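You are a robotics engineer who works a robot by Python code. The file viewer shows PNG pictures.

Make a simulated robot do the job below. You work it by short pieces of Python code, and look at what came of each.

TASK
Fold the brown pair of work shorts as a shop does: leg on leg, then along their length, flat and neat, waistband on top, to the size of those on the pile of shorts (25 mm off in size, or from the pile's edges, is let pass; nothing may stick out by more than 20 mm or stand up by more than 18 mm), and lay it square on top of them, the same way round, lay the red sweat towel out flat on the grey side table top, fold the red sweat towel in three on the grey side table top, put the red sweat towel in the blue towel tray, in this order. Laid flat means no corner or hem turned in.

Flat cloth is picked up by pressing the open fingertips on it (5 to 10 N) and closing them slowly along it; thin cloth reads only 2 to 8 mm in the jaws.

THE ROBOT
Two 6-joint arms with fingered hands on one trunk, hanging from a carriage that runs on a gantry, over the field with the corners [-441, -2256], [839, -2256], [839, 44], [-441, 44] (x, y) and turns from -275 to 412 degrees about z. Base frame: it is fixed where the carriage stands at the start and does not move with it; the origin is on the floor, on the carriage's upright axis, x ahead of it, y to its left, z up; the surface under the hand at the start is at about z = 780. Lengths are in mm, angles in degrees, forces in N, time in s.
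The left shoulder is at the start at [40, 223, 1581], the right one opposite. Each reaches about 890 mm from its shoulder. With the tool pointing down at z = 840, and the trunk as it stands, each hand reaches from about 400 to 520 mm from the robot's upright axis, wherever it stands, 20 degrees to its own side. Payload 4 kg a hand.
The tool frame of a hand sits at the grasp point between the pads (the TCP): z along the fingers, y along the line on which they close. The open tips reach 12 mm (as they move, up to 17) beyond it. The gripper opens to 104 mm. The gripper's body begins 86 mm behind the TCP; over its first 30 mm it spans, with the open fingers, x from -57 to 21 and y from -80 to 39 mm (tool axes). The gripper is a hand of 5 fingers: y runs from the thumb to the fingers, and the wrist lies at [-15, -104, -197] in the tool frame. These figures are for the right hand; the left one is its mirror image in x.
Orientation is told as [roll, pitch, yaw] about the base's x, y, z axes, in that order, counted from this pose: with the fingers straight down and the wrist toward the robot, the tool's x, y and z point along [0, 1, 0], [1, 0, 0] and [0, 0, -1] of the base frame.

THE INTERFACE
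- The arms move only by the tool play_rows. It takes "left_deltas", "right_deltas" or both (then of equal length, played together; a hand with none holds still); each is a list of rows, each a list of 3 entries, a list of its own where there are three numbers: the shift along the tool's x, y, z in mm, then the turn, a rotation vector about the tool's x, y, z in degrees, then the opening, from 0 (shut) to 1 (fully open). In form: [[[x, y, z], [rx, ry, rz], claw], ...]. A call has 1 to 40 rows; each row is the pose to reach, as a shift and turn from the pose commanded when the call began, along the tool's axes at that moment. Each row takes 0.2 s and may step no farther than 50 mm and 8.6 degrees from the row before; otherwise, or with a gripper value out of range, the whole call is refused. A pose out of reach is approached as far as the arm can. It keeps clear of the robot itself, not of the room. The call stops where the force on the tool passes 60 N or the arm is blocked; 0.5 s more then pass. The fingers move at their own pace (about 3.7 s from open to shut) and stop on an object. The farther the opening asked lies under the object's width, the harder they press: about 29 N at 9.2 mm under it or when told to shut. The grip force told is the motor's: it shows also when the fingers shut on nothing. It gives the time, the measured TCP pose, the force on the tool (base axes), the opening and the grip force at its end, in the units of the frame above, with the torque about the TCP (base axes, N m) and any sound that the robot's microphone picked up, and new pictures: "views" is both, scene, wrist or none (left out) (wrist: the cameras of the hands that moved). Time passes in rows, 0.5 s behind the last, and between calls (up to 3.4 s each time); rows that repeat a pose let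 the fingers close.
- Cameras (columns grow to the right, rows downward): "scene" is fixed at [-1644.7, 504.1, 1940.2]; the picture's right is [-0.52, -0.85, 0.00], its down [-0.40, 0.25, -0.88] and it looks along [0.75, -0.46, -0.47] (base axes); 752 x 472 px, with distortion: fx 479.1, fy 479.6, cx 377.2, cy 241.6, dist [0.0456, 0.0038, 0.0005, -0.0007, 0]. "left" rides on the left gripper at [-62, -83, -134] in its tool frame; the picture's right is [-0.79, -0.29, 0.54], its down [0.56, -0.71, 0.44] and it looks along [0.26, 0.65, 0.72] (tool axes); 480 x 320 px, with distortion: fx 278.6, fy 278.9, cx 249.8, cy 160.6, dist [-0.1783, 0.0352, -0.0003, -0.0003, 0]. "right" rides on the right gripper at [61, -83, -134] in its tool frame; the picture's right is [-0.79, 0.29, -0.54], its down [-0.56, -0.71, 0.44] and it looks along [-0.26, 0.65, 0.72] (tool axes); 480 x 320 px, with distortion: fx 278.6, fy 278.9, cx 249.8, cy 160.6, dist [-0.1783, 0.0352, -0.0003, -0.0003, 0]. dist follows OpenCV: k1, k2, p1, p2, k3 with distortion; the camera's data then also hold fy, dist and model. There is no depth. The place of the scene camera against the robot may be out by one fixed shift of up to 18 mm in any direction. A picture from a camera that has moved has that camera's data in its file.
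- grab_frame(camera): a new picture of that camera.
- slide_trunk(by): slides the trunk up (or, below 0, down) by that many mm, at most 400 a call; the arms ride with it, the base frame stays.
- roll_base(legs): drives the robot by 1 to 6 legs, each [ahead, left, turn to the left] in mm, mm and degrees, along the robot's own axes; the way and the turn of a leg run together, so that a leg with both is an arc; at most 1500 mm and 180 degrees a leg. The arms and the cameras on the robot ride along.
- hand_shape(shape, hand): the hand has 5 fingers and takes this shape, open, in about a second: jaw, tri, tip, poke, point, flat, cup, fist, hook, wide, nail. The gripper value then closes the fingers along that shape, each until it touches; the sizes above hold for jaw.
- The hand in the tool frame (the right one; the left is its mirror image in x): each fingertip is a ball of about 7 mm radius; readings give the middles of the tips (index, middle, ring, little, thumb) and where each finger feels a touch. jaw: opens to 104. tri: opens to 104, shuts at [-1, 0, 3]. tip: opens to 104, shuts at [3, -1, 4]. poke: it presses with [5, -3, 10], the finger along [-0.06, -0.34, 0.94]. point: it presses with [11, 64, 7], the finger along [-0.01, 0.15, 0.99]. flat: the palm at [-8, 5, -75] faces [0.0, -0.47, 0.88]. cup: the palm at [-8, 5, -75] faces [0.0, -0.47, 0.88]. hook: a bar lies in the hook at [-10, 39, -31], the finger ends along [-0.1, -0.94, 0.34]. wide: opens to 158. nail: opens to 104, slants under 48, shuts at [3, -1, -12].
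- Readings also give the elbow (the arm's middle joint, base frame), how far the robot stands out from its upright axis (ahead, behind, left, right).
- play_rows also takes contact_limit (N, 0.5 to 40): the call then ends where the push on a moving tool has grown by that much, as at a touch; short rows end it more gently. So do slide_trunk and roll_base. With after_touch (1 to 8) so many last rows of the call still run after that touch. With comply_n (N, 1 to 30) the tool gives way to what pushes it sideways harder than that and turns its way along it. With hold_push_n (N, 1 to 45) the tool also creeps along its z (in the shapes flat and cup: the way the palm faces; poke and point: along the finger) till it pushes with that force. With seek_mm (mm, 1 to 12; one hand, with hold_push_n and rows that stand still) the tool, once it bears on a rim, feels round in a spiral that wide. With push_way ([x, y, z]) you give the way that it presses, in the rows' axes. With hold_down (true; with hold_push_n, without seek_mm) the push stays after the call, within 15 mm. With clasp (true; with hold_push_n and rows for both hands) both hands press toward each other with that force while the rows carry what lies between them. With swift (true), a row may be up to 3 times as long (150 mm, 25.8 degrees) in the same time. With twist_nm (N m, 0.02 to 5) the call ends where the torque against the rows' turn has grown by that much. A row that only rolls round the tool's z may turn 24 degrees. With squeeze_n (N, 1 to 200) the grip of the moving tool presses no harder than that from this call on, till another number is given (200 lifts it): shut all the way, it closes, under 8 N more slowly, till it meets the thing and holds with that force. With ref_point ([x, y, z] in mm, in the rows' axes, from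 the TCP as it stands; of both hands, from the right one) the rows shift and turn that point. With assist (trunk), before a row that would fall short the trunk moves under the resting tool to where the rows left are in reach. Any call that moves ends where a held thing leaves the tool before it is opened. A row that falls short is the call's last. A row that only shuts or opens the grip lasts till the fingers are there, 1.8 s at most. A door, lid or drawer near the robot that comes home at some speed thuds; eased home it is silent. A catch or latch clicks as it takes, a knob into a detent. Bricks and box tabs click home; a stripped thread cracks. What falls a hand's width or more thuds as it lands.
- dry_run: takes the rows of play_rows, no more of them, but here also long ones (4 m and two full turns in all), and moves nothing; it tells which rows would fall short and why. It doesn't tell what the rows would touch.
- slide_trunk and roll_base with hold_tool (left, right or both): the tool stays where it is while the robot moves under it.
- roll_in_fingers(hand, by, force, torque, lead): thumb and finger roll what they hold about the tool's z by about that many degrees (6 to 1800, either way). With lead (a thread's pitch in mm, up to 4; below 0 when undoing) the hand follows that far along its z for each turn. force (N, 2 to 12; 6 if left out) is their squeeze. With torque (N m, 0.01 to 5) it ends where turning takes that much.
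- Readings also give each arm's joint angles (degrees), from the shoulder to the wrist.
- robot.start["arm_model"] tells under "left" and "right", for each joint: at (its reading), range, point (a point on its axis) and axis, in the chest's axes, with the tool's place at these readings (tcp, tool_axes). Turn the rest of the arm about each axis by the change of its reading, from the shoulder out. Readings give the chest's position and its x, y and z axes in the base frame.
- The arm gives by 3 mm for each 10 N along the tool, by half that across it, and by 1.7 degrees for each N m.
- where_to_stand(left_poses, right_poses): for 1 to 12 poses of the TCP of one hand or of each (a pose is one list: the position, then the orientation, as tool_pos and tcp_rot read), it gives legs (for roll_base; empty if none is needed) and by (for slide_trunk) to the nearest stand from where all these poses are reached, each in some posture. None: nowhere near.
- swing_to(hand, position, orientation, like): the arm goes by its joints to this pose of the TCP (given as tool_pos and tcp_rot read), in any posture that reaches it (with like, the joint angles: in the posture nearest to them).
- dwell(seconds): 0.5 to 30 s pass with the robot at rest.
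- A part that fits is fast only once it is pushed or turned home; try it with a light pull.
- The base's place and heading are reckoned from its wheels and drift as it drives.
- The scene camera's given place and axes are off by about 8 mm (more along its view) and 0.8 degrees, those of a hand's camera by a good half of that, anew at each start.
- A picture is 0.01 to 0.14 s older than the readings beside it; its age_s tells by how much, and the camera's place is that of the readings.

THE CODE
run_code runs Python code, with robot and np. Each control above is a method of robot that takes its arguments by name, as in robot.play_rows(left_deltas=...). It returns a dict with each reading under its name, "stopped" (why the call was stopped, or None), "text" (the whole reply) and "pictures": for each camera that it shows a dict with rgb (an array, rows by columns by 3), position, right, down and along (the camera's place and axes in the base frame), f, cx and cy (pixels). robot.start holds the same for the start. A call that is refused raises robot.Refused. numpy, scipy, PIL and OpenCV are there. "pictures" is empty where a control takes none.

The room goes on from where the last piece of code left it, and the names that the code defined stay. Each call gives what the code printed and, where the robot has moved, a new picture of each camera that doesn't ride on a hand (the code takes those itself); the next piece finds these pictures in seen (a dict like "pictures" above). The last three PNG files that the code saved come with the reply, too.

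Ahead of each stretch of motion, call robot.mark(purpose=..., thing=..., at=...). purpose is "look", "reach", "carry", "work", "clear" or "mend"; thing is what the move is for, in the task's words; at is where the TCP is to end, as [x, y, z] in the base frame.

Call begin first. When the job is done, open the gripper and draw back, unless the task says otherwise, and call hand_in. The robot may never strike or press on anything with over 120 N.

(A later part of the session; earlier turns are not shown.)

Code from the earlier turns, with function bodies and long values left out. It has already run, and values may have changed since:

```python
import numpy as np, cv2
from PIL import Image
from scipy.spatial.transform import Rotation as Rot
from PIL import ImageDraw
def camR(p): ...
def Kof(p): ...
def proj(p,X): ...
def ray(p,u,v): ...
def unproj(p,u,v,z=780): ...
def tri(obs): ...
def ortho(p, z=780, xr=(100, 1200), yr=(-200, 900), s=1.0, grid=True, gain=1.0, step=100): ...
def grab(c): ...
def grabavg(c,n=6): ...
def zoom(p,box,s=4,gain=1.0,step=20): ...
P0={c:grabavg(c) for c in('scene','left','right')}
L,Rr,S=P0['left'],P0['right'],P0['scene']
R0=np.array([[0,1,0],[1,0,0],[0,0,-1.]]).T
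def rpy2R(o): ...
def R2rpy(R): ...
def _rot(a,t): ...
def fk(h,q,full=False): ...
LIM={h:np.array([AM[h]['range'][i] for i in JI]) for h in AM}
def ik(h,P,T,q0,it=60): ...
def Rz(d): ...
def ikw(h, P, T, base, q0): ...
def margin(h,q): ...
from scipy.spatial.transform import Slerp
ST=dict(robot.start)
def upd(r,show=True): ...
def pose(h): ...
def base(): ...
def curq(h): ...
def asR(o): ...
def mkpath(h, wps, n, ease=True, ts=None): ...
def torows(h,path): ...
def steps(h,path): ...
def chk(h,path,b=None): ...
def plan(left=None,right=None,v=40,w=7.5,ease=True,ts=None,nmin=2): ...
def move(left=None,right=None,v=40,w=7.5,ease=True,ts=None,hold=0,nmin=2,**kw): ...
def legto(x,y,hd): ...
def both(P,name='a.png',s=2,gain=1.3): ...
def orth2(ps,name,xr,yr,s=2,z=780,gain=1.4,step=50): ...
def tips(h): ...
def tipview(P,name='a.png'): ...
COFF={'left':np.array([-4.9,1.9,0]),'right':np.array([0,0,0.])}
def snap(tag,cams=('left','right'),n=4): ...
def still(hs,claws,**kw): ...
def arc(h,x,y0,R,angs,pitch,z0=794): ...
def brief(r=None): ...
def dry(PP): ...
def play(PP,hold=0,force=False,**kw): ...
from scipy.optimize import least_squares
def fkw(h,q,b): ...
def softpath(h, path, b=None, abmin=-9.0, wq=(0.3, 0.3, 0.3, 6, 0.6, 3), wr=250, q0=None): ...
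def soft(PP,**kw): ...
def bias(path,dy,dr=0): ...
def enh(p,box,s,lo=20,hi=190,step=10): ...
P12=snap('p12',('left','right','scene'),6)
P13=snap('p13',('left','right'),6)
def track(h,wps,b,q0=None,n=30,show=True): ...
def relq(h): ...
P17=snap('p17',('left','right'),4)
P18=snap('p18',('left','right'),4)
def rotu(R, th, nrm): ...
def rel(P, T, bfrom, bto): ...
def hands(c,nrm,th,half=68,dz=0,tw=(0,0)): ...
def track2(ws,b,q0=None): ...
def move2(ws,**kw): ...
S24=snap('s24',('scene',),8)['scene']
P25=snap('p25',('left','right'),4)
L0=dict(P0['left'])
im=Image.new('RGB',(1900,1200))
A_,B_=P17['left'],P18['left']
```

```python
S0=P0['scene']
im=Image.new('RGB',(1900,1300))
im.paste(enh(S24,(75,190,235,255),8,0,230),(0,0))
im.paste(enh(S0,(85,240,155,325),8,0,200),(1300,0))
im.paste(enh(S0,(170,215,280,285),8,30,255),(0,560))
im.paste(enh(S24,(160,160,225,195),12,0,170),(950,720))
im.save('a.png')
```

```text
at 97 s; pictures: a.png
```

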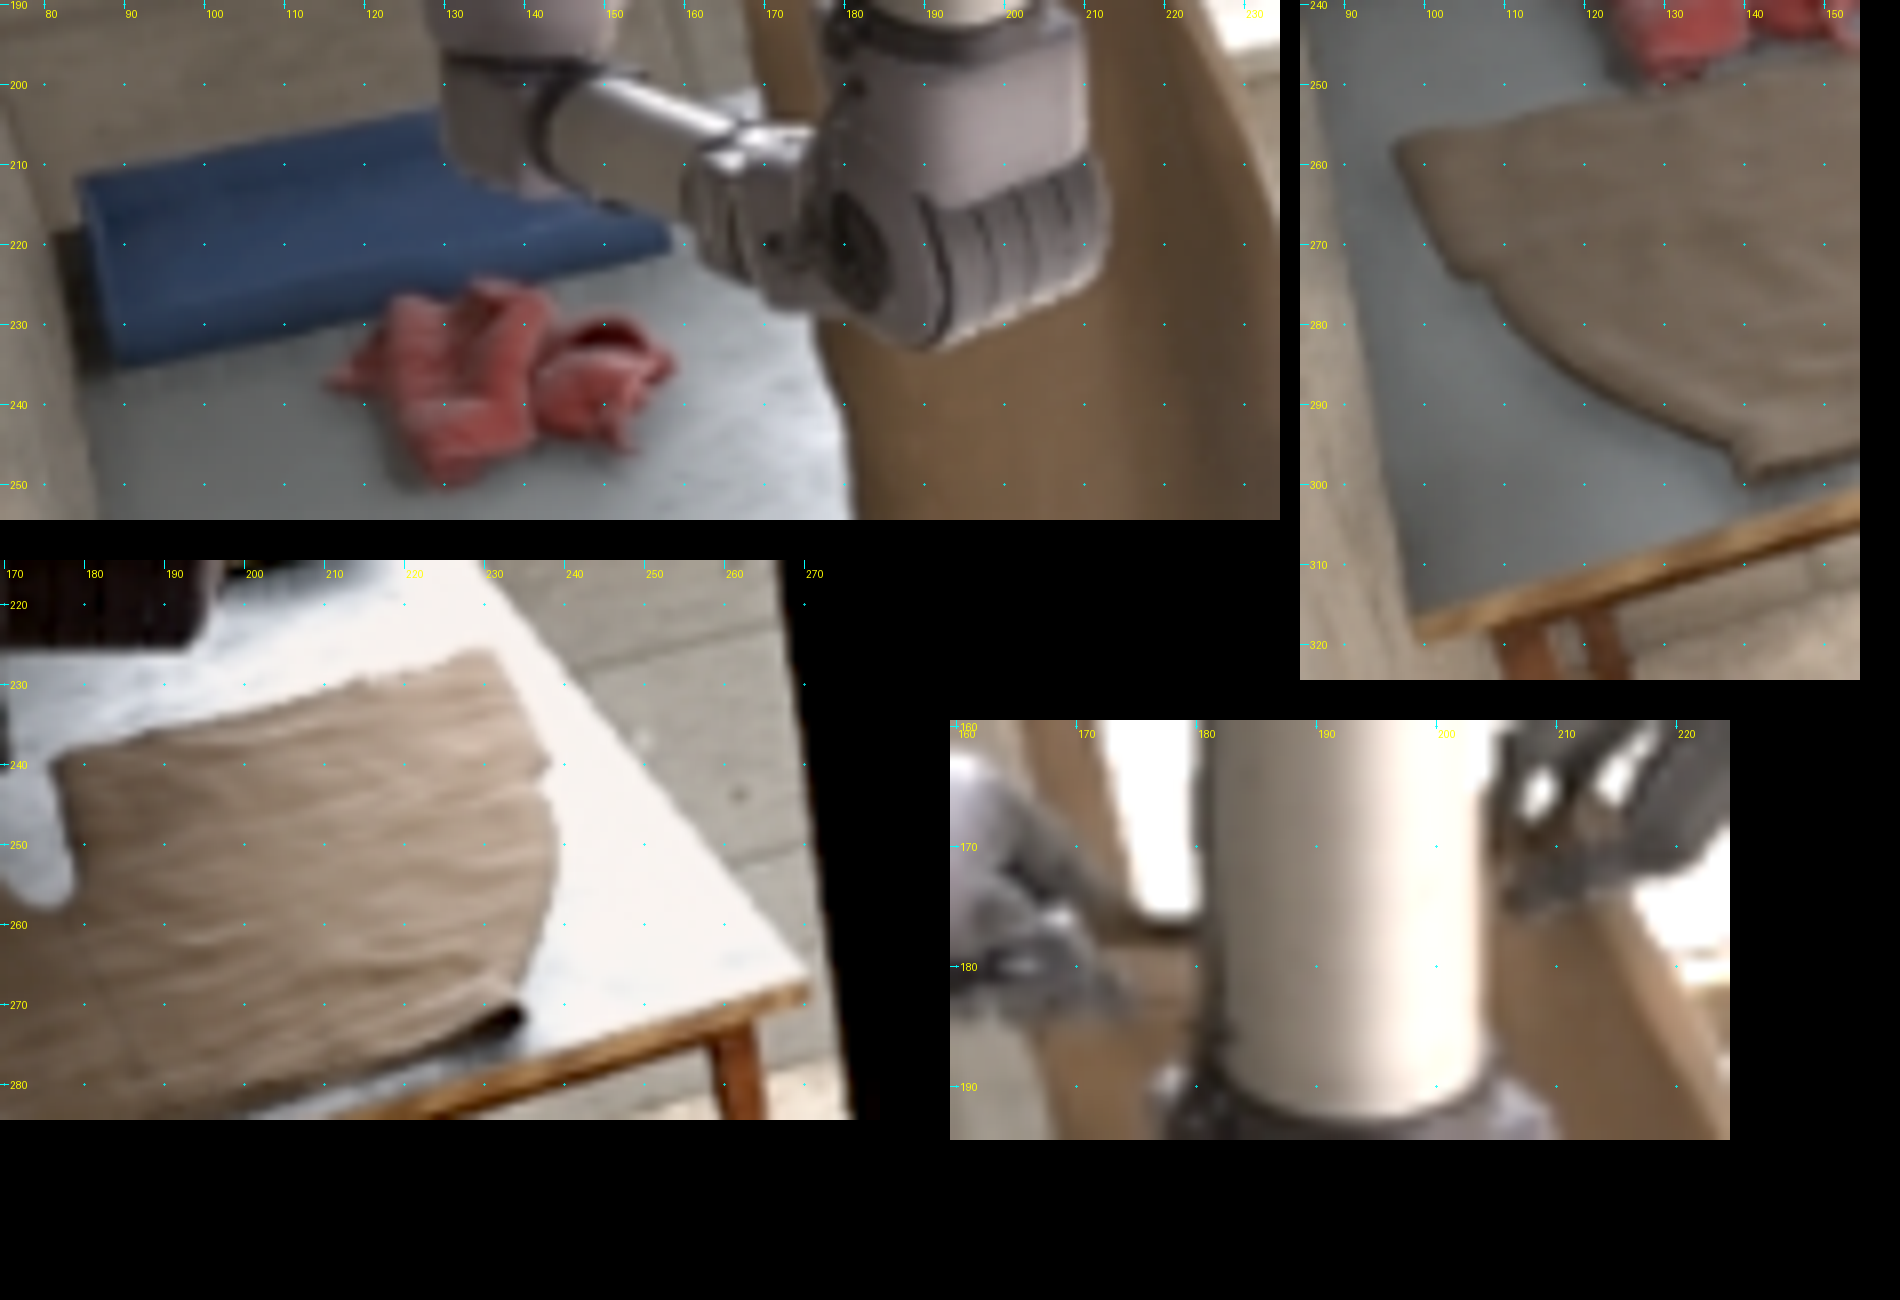

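```python
tl_,tr_=tips('left')[4],tips('right')[4]
CP=[([230,-57,780],(270.7,266.5)),([227,640,780],(98.2,316.8)),([735,608,782],(95.8,257.5)),([735,-28,786],(230.7,225.8)),([732,254,783],(175.8,239.5)),
    ([246,491.5,783],(140,299)),([1277,295,817],(148.8,199.6)),([1008,293,780],(158.3,220.5)),([922.4,241,794.5],(169.7,221.8)),([939,-18,805],(217.2,208.5)),([1107,251,797],(162.3,209)),
    (tl_,(173,182.8)),(tr_,(206.8,174.3)),([717.2,129.9,975.4],(193.5,199.3)),([719,-1.6,826.2],(224.3,221.3))]
def adj(p,x):
    q=dict(p); R=Rot.from_rotvec(np.radians(x[3:])).as_matrix(); q['position']=np.array(p['position'])+x[:3]
    for k in('right','down','along'): q[k]=R@np.array(p[k])
    return q
def f(x): 
    q=adj(S0,x); return np.r_[(proj(q,[c[0] for c in CP])-np.array([c[1] for c in CP])).ravel()/0.6,x[:3]/15,x[3:]/0.8]
sol=least_squares(f,np.zeros(6),loss='soft_l1'); SX=sol.x; print(SX.round(2)); print((f(SX)[:-6]*0.6).reshape(-1,2).T)
def sc(n=8):
    p=adj(grabavg('scene',n),SX); return p
S25=sc()
def onx(p,u,v,x):
    d=ray(p,u,v); o=p['position']; return o+d*(x-o[0])/d[0]
for z in(785,795):
    print(z,[unproj(S25,u,v,z).round() for u,v in[(186.5,277),(200,275.5),(223,265),(245,268.5)]])
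print('left edge',[onx(S25,u,v,285).round() for u,v in[(167,186),(169.5,200),(176.5,230),(179.5,241),(182,258),(186,276)]])
print('right edge',[onx(S25,u,v,295).round() for u,v in[(216,173),(227,195),(236,225),(240.5,236),(246.5,265)]])
enh(S25,(165,160,265,290),9,10,170).save('a.png')
```

```text
[-13.3  -4.    3.1   0.7   0.3   0.1]
[[-1.2 -0.1  0.2  0.2 -0.1 -0.9 -1.5 -0.7  0.6  0.8 -0.6  0.3  0.1  1.   1.3]
 [-0.5 -0.5  0.3 -0.9 -0.6  2.2 -1.4  0.5  0.4  0.2  1.   0.1 -0.   0.6 -0.8]]
785 [array([329., 288., 785.]), array([309., 235., 785.]), array([345., 124., 785.]), array([261.,  48., 785.])]
795 [array([312., 290., 795.]), array([292., 238., 795.]), array([328., 127., 795.]), array([244.,  51., 795.])]
left edge [array([ 285.,  286., 1231.]), array([ 285.,  289., 1173.]), array([ 285.,  289., 1039.]), array([285., 288., 987.]), array([285., 293., 906.]), array([285., 294., 816.])]
right edge [array([ 295.,   92., 1244.]), array([ 295.,   64., 1140.]), array([295.,  47., 993.]), array([295.,  36., 934.]), array([295.,  30., 780.])]
at 97 s; pictures: a.png
```

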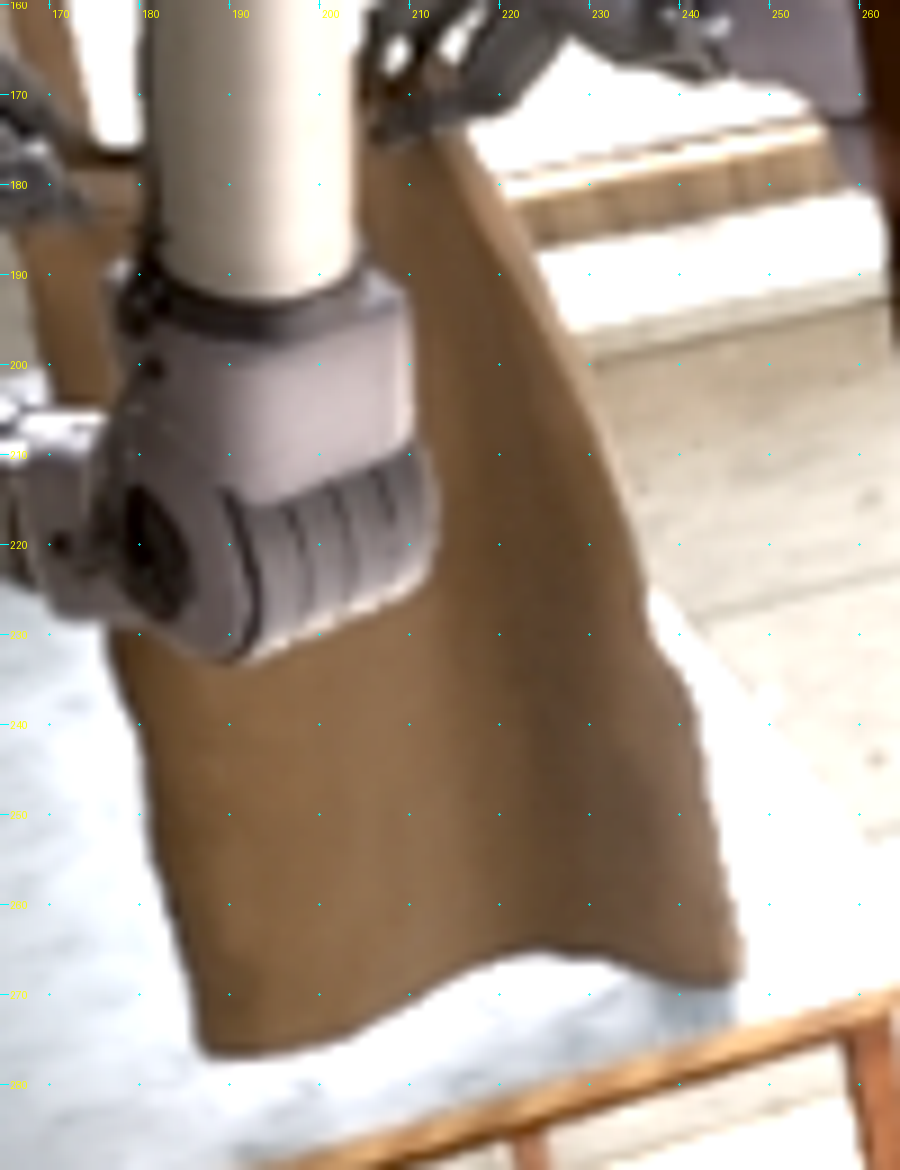

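```python
def armpts(h,q,b):
    P,T,ax,pt=fk(h,q,True); Rb=Rz(b[2]); o=np.array([b[0],b[1],b[3]])
    return np.vstack([pt[2:],P+T@np.array([0,-104,-197.]),P+T@np.array([0,-30,-100.])])@Rb.T+o
def sim(ws,b,q0=None,n=8,abmin=-9.0,show=True):
    out={}
    for i,h in enumerate(('left','right')):
        q=curq(h) if q0 is None else q0[h]
        p0,r0=fkw(h,q,b)
        for w in ws:
            P,T=np.array(w[i][0],float),asR(w[i][1]); sl=Slerp([0,1],Rot.from_matrix([r0,T]))
            for u in np.linspace(0,1,n+1)[1:]:
                Pi,Ti=p0+(P-p0)*u,sl(u).as_matrix()
                def f(x):
                    p,t=fkw(h,x,b); return np.r_[10*(p-Pi),250*Rot.from_matrix(Ti@t.T).as_rotvec(),0.2*(x-q),30*max(0,abmin-x[1]),10*max(0,15-x[2])]
                q=least_squares(f,np.clip(q,LIM[h][:,0]+2.01,LIM[h][:,1]-2.01),bounds=(LIM[h][:,0]+2,LIM[h][:,1]-2)).x
            p,t=fkw(h,q,b); a=armpts(h,q,b)
            if show: print(h,P.round(),'perr %.0f rerr %.0f'%(np.linalg.norm(p-P),np.degrees(Rot.from_matrix(T@t.T).magnitude())),q.round(),'xmax pt',a[a[:,0].argmax()].round(),'zmin',a[:,2].min().round())
            p0,r0=P,T
        out[h]=q
    return out
HF=66.0
b=base()
qa=sim([hands([300,195,1300],12,42,HF)],b)
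for bC in[(835,-400,76,1625)]:
    print(bC)
    qb=sim([hands([1041,235,1300],89,42,HF,tw=(0,-15)),hands([1041,235,1255],89,42,HF,tw=(0,-15)),hands([1037,-25,1045],89,55,HF,tw=(-5,-15))],bC,qa)
    qb=sim([hands([1025,100,1020],93,65,HF,tw=(-5,-15))],(835,-330,75,1560),qb)
    qb=sim([hands([1005,222,835],97,80,HF,tw=(-5,-15))],(835,-260,73,1450),qb)
```

```text
left [ 286.  260. 1300.] perr 0 rerr 0 [  11.   -0.   93. -121.   57.  144.] xmax pt [ 217.  310. 1359.] zmin 1286.0
right [ 314.  130. 1300.] perr 0 rerr 0 [  -2.   13.  105. -117.   39.  160.] xmax pt [ 279.   48. 1354.] zmin 1282.0
(835, -400, 76, 1625)
left [ 975.  236. 1300.] perr 0 rerr 0 [  19.   -6.   83. -146.   38.  164.] xmax pt [ 910.  180. 1359.] zmin 1303.0
left [ 975.  236. 1255.] perr 0 rerr 0 [  18.   -7.   76. -138.   30.  154.] xmax pt [ 910.  180. 1314.] zmin 1284.0
left [ 971.  -24. 1045.] perr 1 rerr 15 [  -8.  -10.   69. -114.   40.  124.] xmax pt [ 894.  -33. 1115.] zmin 1115.0
right [1107.  234. 1300.] perr 0 rerr 0 [  30.    8.   60. -102.   47.  132.] xmax pt [1232.   64. 1375.] zmin 1315.0
right [1107.  234. 1255.] perr 0 rerr 0 [ 30.   6.  52. -95.  45. 121.] xmax pt [1232.   64. 1330.] zmin 1299.0
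right [1103.  -26. 1045.] perr 0 rerr 0 [ -5.  12.  62. -77.  47. 104.] xmax pt [1233. -177. 1147.] zmin 1109.0
left [ 959.   97. 1020.] perr 0 rerr 2 [  -9.   -9.   83. -137.   36.  157.] xmax pt [ 892.   73. 1097.] zmin 1097.0
right [1091.  103. 1020.] perr 0 rerr 0 [  6.  11.  61. -99.  54. 130.] xmax pt [1236.  -19. 1139.] zmin 1089.0
left [939. 214. 835.] perr 0 rerr 0 [   4.   -2.   61. -135.   33.  169.] xmax pt [876. 203. 917.] zmin 917.0
right [1071.  230.  835.] perr 0 rerr 6 [  32.    3.   15. -107.   48.  121.] xmax pt [1212.  140.  983.] zmin 914.0
at 97 s; pictures: none, as the robot has not moved
```

```python
print('reveal',[onx(Rr,u,v,1286).round() for u,v in[(243,0),(229,18)]],[onx(P25['right'],u,v,1286).round() for u,v in[(373,240),(363,274)]],[onx(S25,u,v,1286).round() for u,v in[(128,0),(160,145)]])
for bC in[(835,-470,75,1625),(835,-470,72,1625),(835,-430,71,1600)]:
    print(bC)
    qb=sim([hands([1041,235,1290],89,42,HF,tw=(-5,-20)),hands([1041,235,1255],89,42,HF,tw=(-5,-20)),hands([1037,-25,1045],89,50,HF,tw=(-10,-20))],bC,qa,n=4)
```

```text
reveal [array([1286.,  133.,  839.]), array([1286.,  137.,  770.])] [array([1286.,  149.,  937.]), array([1286.,  139.,  786.])] [array([1286.,  144., 1838.]), array([1286.,  161., 1111.])]
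(835, -470, 75, 1625)
left [ 975.  236. 1290.] perr 0 rerr 0 [  32.   -2.   60. -126.   33.  146.] xmax pt [ 905.  186. 1349.] zmin 1320.0
left [ 975.  236. 1255.] perr 0 rerr 0 [  31.   -3.   53. -117.   29.  135.] xmax pt [ 905.  186. 1314.] zmin 1307.0
left [ 971.  -24. 1045.] perr 0 rerr 6 [  -1.   -9.   60. -101.   33.  106.] xmax pt [ 896.  -48. 1114.] zmin 1114.0
right [1107.  234. 1290.] perr 0 rerr 0 [ 43.   2.  37. -97.  39. 119.] xmax pt [1216.   54. 1365.] zmin 1344.0
right [1107.  234. 1255.] perr 0 rerr 0 [ 44.   1.  27. -87.  37. 105.] xmax pt [1217.   54. 1330.] zmin 1309.0
right [1103.  -26. 1045.] perr 0 rerr 0 [  4.   6.  51. -73.  42.  95.] xmax pt [1217. -195. 1137.] zmin 1105.0
(835, -470, 72, 1625)
left [ 975.  236. 1290.] perr 0 rerr 0 [  30.    2.   64. -126.   33.  150.] xmax pt [ 905.  186. 1349.] zmin 1316.0
left [ 975.  236. 1255.] perr 0 rerr 0 [  29.    1.   57. -118.   29.  139.] xmax pt [ 905.  186. 1314.] zmin 1302.0
left [ 971.  -24. 1045.] perr 0 rerr 3 [ -4.  -9.  63. -95.  28. 102.] xmax pt [ 898.  -54. 1113.] zmin 1113.0
right [1107.  234. 1290.] perr 0 rerr 0 [ 46.  -2.  30. -96.  38. 114.] xmax pt [1216.   54. 1365.] zmin 1344.0
right [1107.  234. 1255.] perr 0 rerr 0 [ 49.  -3.  18. -84.  37.  98.] xmax pt [1217.   54. 1330.] zmin 1309.0
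right [1103.  -26. 1045.] perr 0 rerr 0 [  7.   4.  48. -76.  44.  94.] xmax pt [1217. -195. 1137.] zmin 1105.0
(835, -430, 71, 1600)
left [ 975.  236. 1290.] perr 0 rerr 0 [  23.    3.   80. -136.   39.  164.] xmax pt [ 905.  186. 1349.] zmin 1290.0
left [ 975.  236. 1255.] perr 0 rerr 0 [  22.    2.   74. -131.   34.  156.] xmax pt [ 905.  186. 1314.] zmin 1274.0
left [ 971.  -24. 1045.] perr 0 rerr 5 [ -12.   -9.   76. -107.   31.  115.] xmax pt [ 897.  -50. 1114.] zmin 1114.0
right [1107.  234. 1290.] perr 0 rerr 0 [  37.   -0.   51. -108.   43.  132.] xmax pt [1216.   54. 1365.] zmin 1311.0
right [1107.  234. 1255.] perr 0 rerr 0 [  37.   -1.   45. -102.   41.  122.] xmax pt [1217.   54. 1330.] zmin 1300.0
right [1103.  -26. 1045.] perr 0 rerr 0 [ -2.   7.  63. -81.  44. 103.] xmax pt [1217. -195. 1137.] zmin 1105.0
at 97 s; pictures: none, as the robot has not moved
```

```python
bC=(830,-450,72,1625); b=base()
def relw(w,bfrom,bto): return tuple(rel(x[0],x[1],bfrom,bto)+(x[2],) for x in w)
w1=relw(hands([1020,90,1300],87,40,HF,tw=(-5,-18)),bC,b); print(w1[0][0],w1[1][0])
robot.mark(purpose='carry',thing='brown pair of work shorts',at=[1086,87,1300])
PP=plan(left=[w1[0]],right=[w1[1]],v=14,w=4)
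r=play(soft(PP))
S26=sc(2); enh(S26,(130,140,265,290),7,10,170).save('a.png')
```

```text
[ 287.4  295.2 1300. ] [ 369.1  191.5 1300. ]
left end [ 287.4  295.3 1299.8] [-33.7 -41.5  18.2] [   1.9   -1.9   95.  -112.8   33.9  136. ] minab -1.9 [7.6 2.9]
right end [ 369.1  191.4 1300. ] [ 34.7 -36.2  37.5] [  13.1    5.5   83.6 -105.9   45.5  137.8] minab 4.0 [13.5  1.9]
t 100.0 stopped None base [-201.6, 31.9, 23.2] chest [-203.2, 30.6, 1625.0]
  left [287.7, 295.5, 1300.8] [-33.6, -41.2, 18.0] F [1.7, -0.9, -0.5] w 0.0 g 29.0 q [2.1, -1.7, 0.0, 95.3, -113.8, 34.2, 137.3]
  right [368.6, 191.5, 1300.6] [34.1, -36.2, 37.9] F [-0.3, 1.5, -2.1] w 0.8 g 29.1 q [13.3, 5.5, 0.0, 83.7, -106.2, 45.9, 137.8]
at 100 s; pictures: scene, a.png
```

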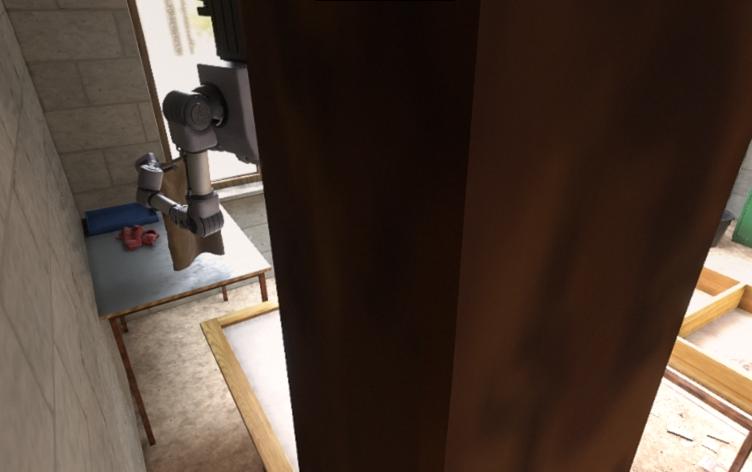

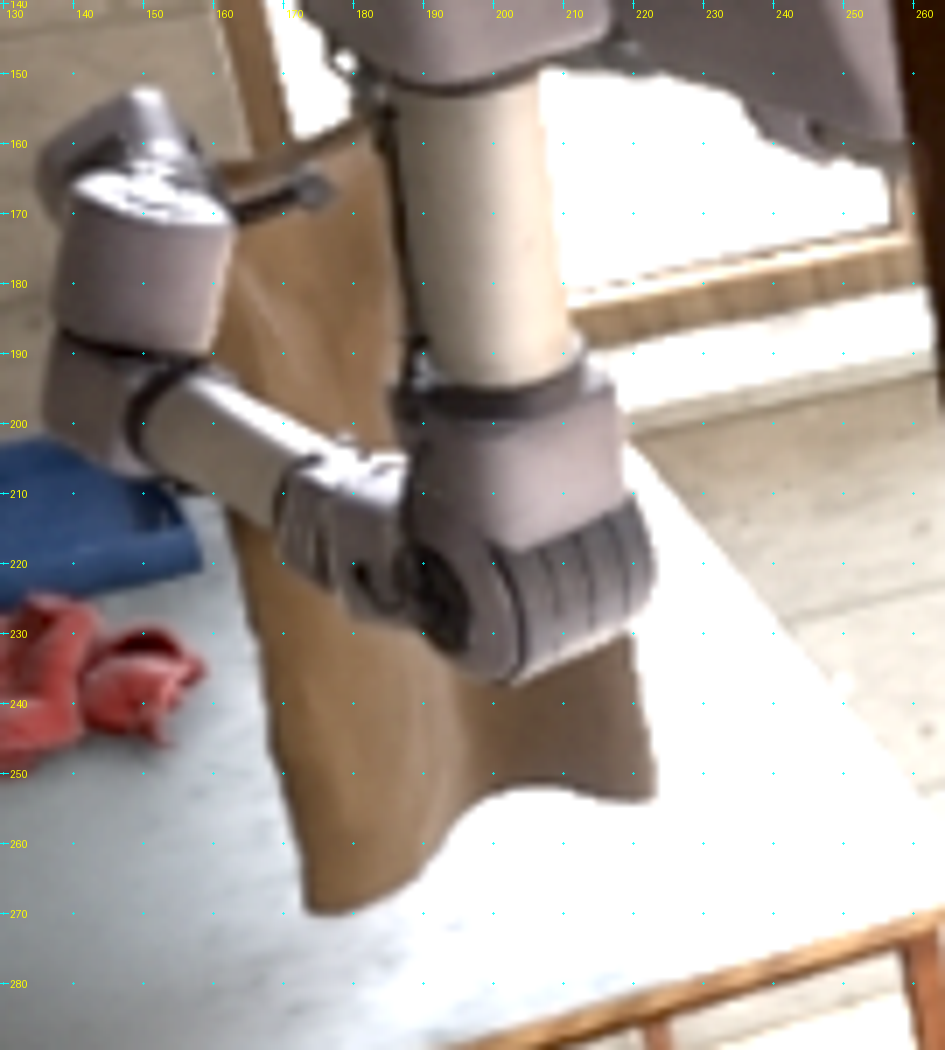

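```python
r=upd(robot.roll_base(legs=[legto(828,-450,72)]))
P27=snap('p27',('left','right'),3); both(P27,'a.png')
S27=sc(4); enh(S27,(130,100,270,260),7,10,200).save('b.png')
print([ (h,proj(S27,tips(h)[4])) for h in('left','right')])
```

```text
t 108.0 stopped None base [835.1, -445.3, 74.0] chest [836.7, -445.7, 1625.0]
  left [938.8, 102.9, 1300.9] [-33.5, -41.3, 69.0] F [2.9, 1.1, -0.7] w 0.0 g 28.9 q [2.1, -1.7, 0.0, 95.3, -113.8, 34.2, 137.2]
  right [1070.2, 100.5, 1300.8] [34.2, -36.2, 89.0] F [-2.3, 0.8, -1.8] w 0.4 g 29.2 q [13.2, 5.5, 0.0, 83.7, -106.2, 45.8, 137.8]
  !! cut short leg 1
[('left', array([[177.7, 125.4]])), ('right', array([[172.7, 119. ]]))]
at 109 s; pictures: scene, a.png, b.png
```

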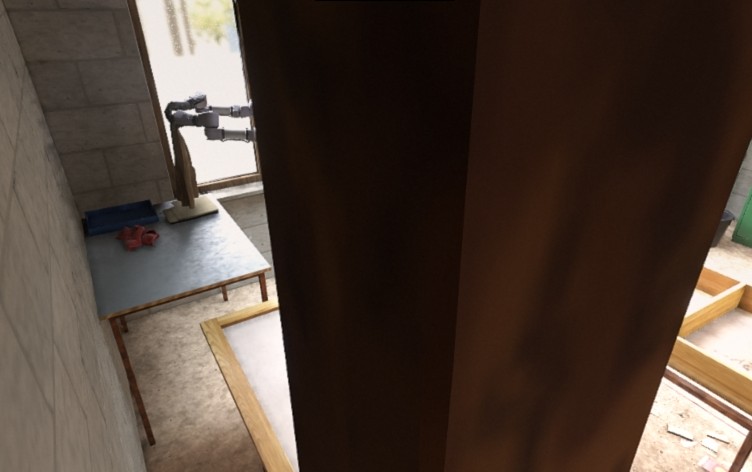

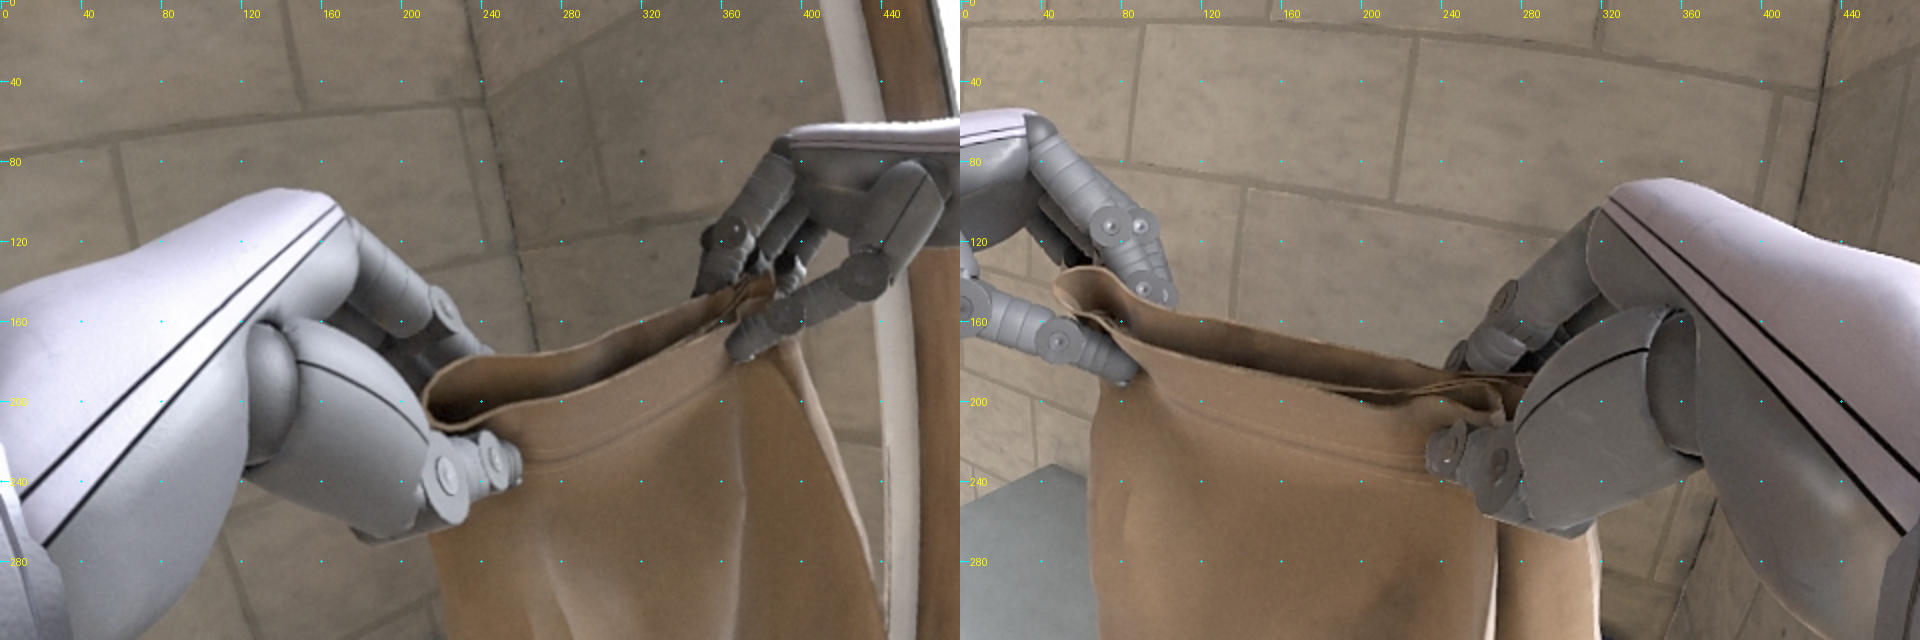

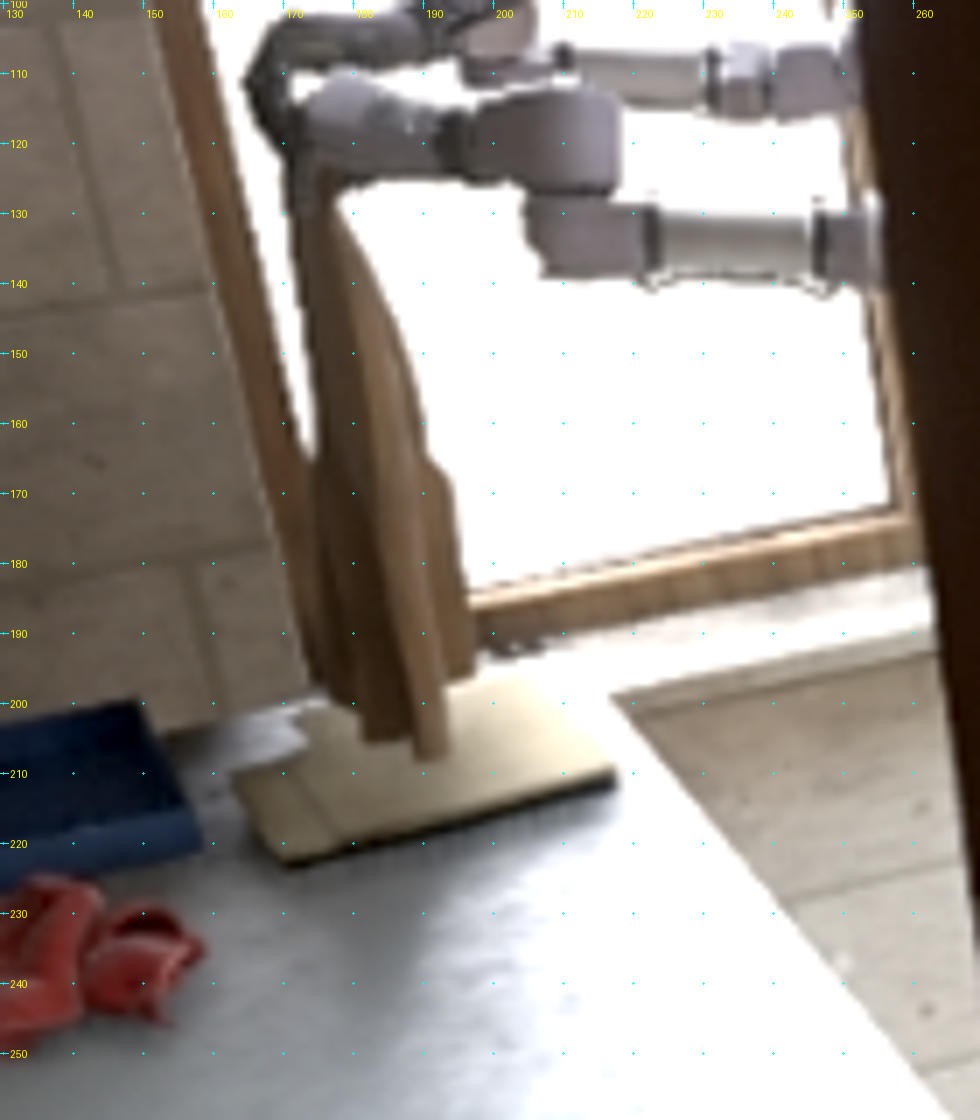

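```python
ST.pop('cut short',None)
P27=snap('p27',('left','right'),6)
def linepts(p,pts,z=1200):
    out=[]
    for u,v in pts:
        d=ray(p,u,v); out.append(np.degrees(np.arctan2(d[1],d[0])))
    return np.array(out)
im=Image.new('RGB',(1900,900))
im.paste(zoom(P27['left'],(220,0,480,320),2.8,1.4,20),(0,0)); im.paste(zoom(P27['right'],(340,0,480,320),2.8,1.4,20),(740,0)); im.paste(zoom(P27['right'],(0,210,80,290),4,1.4,10),(1150,0))
def drawline(img,p,A,B,box,s,off):
    d=ImageDraw.Draw(img); uv=proj(p,np.linspace(A,B,40))
    for u,v in uv:
        if box[0]<u<box[2] and box[1]<v<box[3]:
            c=((u+.5-box[0])*s+off[0],(v+.5-box[1])*s+off[1]); d.ellipse([c[0]-1.5,c[1]-1.5,c[0]+1.5,c[1]+1.5],fill=(255,0,0))
for A,B in[([1286,641,800],[1286,641,1700]),([1286,139,1000],[1286,139,1600])]:
    drawline(im,P27['left'],A,B,(220,0,480,320),2.8,(0,0)); drawline(im,P27['right'],A,B,(340,0,480,320),2.8,(740,0))
for A,B in[([227,641,780],[500,641,780]),([227,641,780],[228,300,780])]: drawline(im,P27['right'],A,B,(0,210,80,290),4,(1150,0))
S27=sc(8); im.paste(enh(S27,(160,110,225,230),7,10,200),(1450,0))
im.save('a.png')
print('start corner',[onx(L0,u,v,1286).round() for u,v in[(75,2),(100,22),(125,42)]])
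print([onx(S27,u,v,x).round() for u,v,x in[(191,208,915),(184,205.5,1000),(176,198,1080),(196,196,1160)]])
```

```text
start corner [array([1286.,  629., 1130.]), array([1286.,  627., 1025.]), array([1286.,  623.,  913.])]
[array([915., 125., 853.]), array([1000.,  145.,  840.]), array([1080.,  167.,  861.]), array([1160.,   48.,  817.])]
at 112 s; pictures: a.png
```

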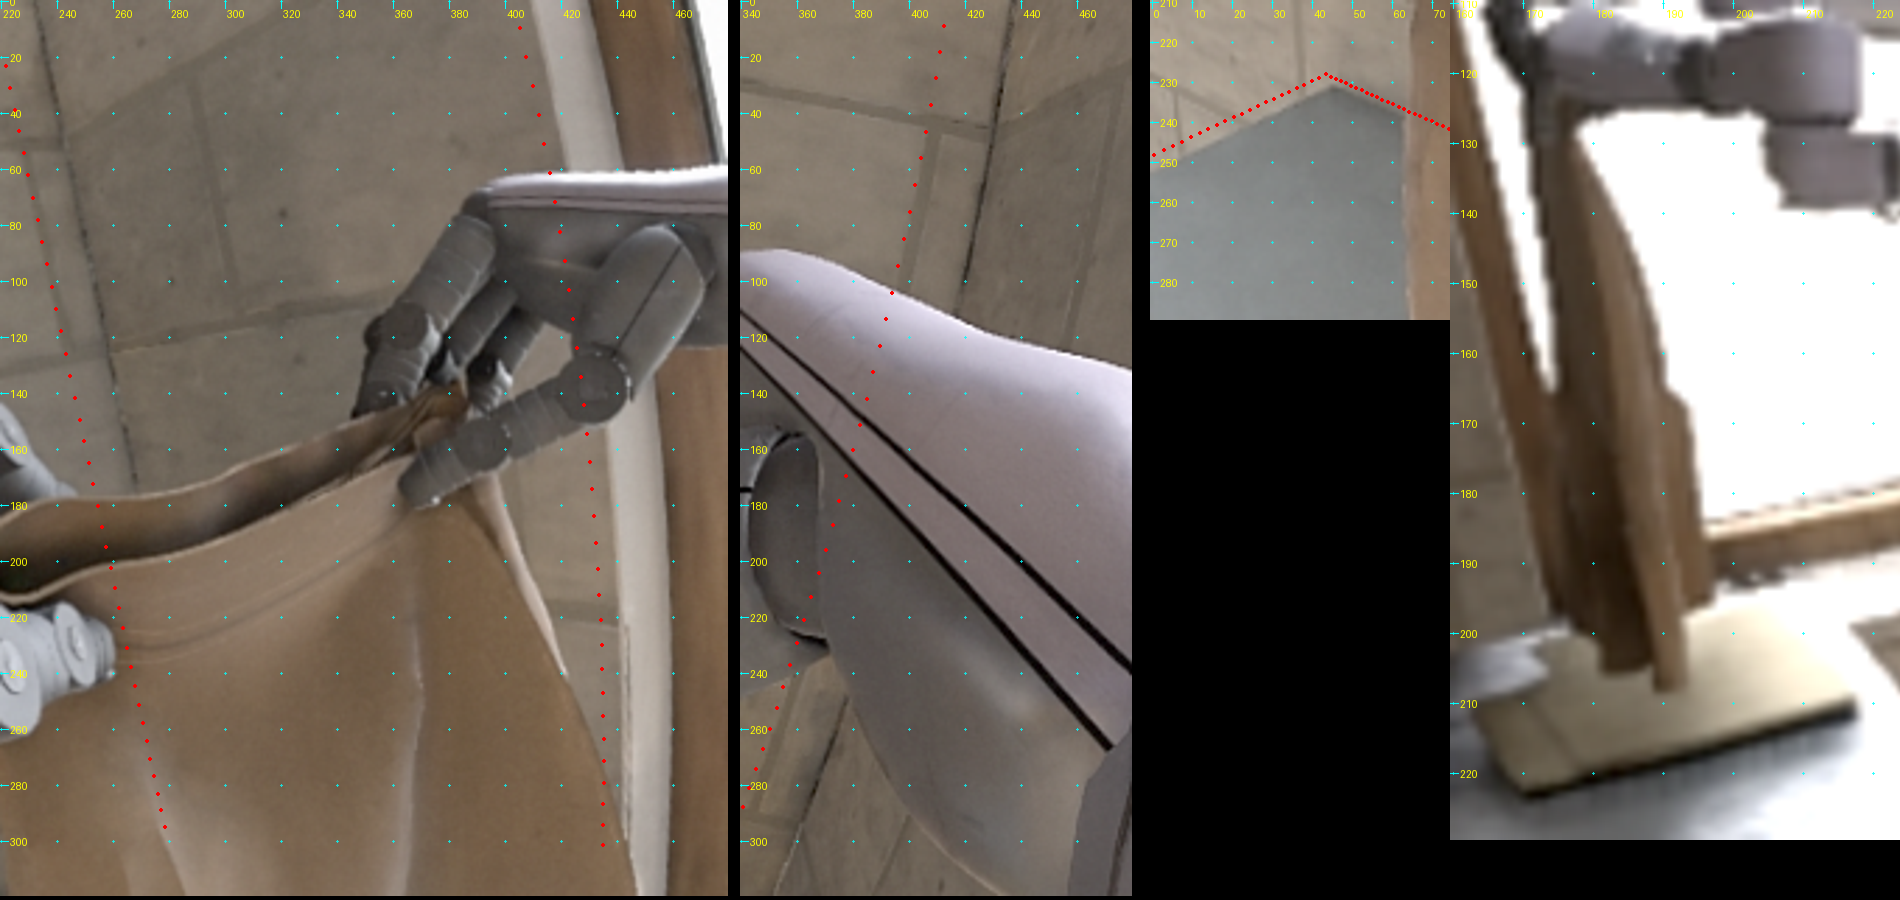

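```python
def vline(obs):
    A=np.zeros((2,2));bb=np.zeros(2)
    for p,u,v in obs:
        d=ray(p,u,v)[:2]; d/=np.linalg.norm(d); M=np.eye(2)-np.outer(d,d); A+=M; bb+=M@np.array(p['position'])[:2]
    return np.linalg.solve(A,bb)
def ony(p,u,v,y):
    d=ray(p,u,v); o=p['position']; return o+d*(y-o[1])/d[1]
print('now',[ony(P27['left'],u,v,641).round() for u,v in[(231.5,0),(249,80),(268,172)]],[ony(P27['right'],u,v,641).round() for u,v in[(437,0),(421,95),(368,280)]])
print('start',[ony(L0,u,v,641).round() for u,v in[(75,2),(100,22),(125,42)]],[ony(P12['right'],u,v,641).round() for u,v in[(474,0),(418,112)]], [ony(P13['right'],u,v,641).round() for u,v in[(473,0),(412,110)]])
ws=[hands([1041,235,1275],89,42,HF,tw=(-5,-8)),hands([1041,205,1243],89,42,HF,tw=(-5,-8)),hands([1040,128,1220],89,44,HF,tw=(-6,-8)),hands([1039,70,1185],89,46,HF,tw=(-7,-8)),hands([1037,-70,1050],89,48,HF,tw=(-10,-8))]
q=sim(ws,base(),n=4)
```

```text
now [array([1337.,  641., 1728.]), array([1339.,  641., 1482.]), array([1340.,  641., 1202.])] [array([1341.,  641., 1689.]), array([1346.,  641., 1458.]), array([1352.,  641.,  959.])]
start [array([1319.,  641., 1129.]), array([1327.,  641., 1020.]), array([1337.,  641.,  901.])] [array([1311.,  641., 1944.]), array([1380.,  641., 1386.])] [array([1307.,  641., 2041.]), array([1350.,  641., 1472.])]
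left [ 975.  236. 1275.] perr 0 rerr 0 [  26.   -1.   66. -127.   33.  148.] xmax pt [ 905.  186. 1334.] zmin 1304.0
left [ 975.  206. 1243.] perr 0 rerr 0 [  21.   -3.   68. -124.   31.  143.] xmax pt [ 905.  156. 1302.] zmin 1282.0
left [ 974.  129. 1220.] perr 0 rerr 0 [   9.   -5.   82. -130.   34.  147.] xmax pt [ 904.   82. 1281.] zmin 1261.0
left [ 973.   71. 1185.] perr 0 rerr 0 [  -0.   -8.   85. -127.   33.  141.] xmax pt [ 902.   28. 1248.] zmin 1246.0
left [ 971.  -69. 1050.] perr 1 rerr 12 [ -10.  -10.   70. -103.   39.  107.] xmax pt [ 892.  -85. 1117.] zmin 1117.0
right [1107.  234. 1275.] perr 0 rerr 0 [ 48.   3.  23. -91.  52. 106.] xmax pt [1251.   80. 1350.] zmin 1329.0
right [1107.  204. 1243.] perr 0 rerr 0 [ 41.   4.  30. -90.  52. 106.] xmax pt [1252.   51. 1318.] zmin 1297.0
right [1106.  127. 1220.] perr 0 rerr 0 [ 25.   7.  54. -94.  54. 117.] xmax pt [1251.  -24. 1299.] zmin 1276.0
right [1105.   69. 1185.] perr 0 rerr 0 [ 15.   9.  62. -92.  55. 118.] xmax pt [1251.  -79. 1268.] zmin 1242.0
right [1103.  -71. 1050.] perr 0 rerr 0 [ -1.  11.  55. -75.  55.  93.] xmax pt [1249. -216. 1138.] zmin 1109.0
at 112 s; pictures: none, as the robot has not moved
```

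```python
robot.mark(purpose='carry',thing='brown pair of work shorts',at=[1107,234,1275])
def plan2(ws,**kw): return plan(left=[w[0] for w in ws],right=[w[1] for w in ws],**kw)
r=play(soft(plan2([hands([1041,228,1285],89,42,HF,tw=(-5,-8))],v=14,w=4)))
S28=sc(8); S28=sc(8); enh(S28,(140,110,225,230),9,10,200).save('a.png')
print([ (h,proj(S28,tips(h)[4])) for h in('left','right')])
```

```text
left end [ 975.   229.2 1284.9] [-31. -34.  69.] [  25.1   -1.4   66.7 -119.4   32.9  141.2] minab -1.7 [13.9  0.9]
right end [1106.9  226.8 1285.1] [ 31.9 -29.   96.6] [  44.     3.7   35.5 -101.5   50.8  119.8] minab 3.7 [13.9  1. ]
t 115.0 stopped None base [835.3, -445.4, 74.0] chest [836.9, -445.8, 1625.0]
  left [976.0, 229.2, 1285.2] [-31.4, -34.0, 69.2] F [1.7, 0.6, -0.1] w 0.0 g 29.0 q [25.1, -1.4, 0.0, 66.4, -118.9, 32.8, 140.8]
  right [1106.9, 226.8, 1284.7] [32.1, -29.1, 96.1] F [-1.2, 1.3, -2.2] w 0.4 g 29.2 q [43.7, 3.7, 0.0, 36.1, -101.6, 50.4, 120.2]
[('left', array([[150.2, 130.3]])), ('right', array([[146.1, 123.7]]))]
at 116 s; pictures: scene, a.png
```

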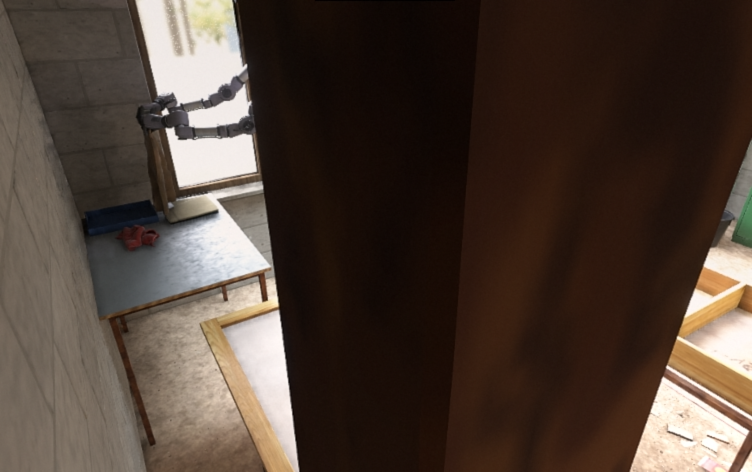

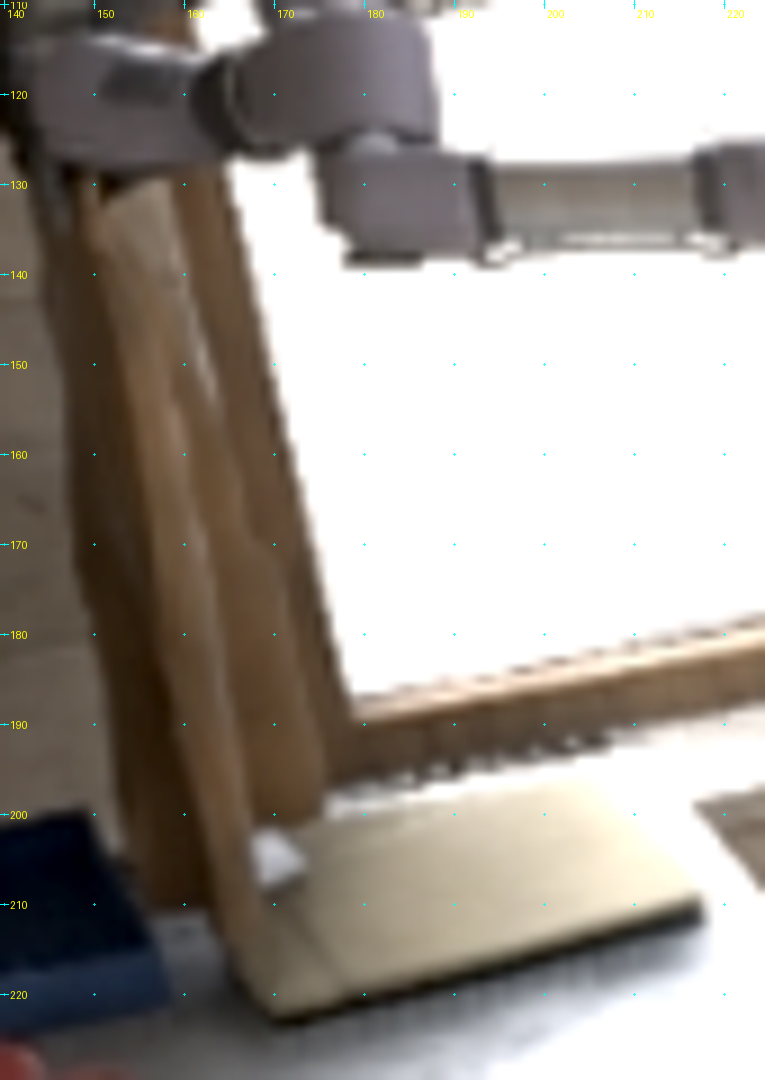

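```python
r=play(soft(plan2([hands([1060,236,1292],85,42,65.0,dz=16,tw=(-1,-2))],v=8,w=3)))
for _ in range(3): S29=sc(8)
enh(S29,(135,110,220,230),9,10,200).save('a.png')
P29=snap('p29',('left','right'),3); both(P29,'b.png')
```

```text
left end [ 995.2  241.7 1299.9] [-31.3 -34.2  68.9] [  28.7   -2.9   63.3 -121.1   32.5  141.8] minab -2.9 [7.4 0.1]
right end [1124.7  230.2 1284.1] [ 31.4 -28.7  98.6] [ 48.5   5.   27.1 -98.5  52.9 114.1] minab 3.9 [4.9 0.6]
t 117.8 stopped None base [835.3, -445.4, 74.0] chest [836.8, -446.0, 1625.0]
  left [995.1, 241.6, 1298.6] [-30.7, -34.1, 68.5] F [2.1, 0.6, -1.1] w 0.0 g 29.0 q [28.8, -2.9, 0.0, 63.3, -121.7, 32.7, 142.0]
  right [1124.6, 230.2, 1284.8] [31.3, -28.3, 98.9] F [-1.4, 1.3, -1.7] w 0.4 g 29.0 q [48.8, 5.1, 0.0, 27.0, -99.2, 53.2, 114.7]
at 120 s; pictures: scene, a.png, b.png
```

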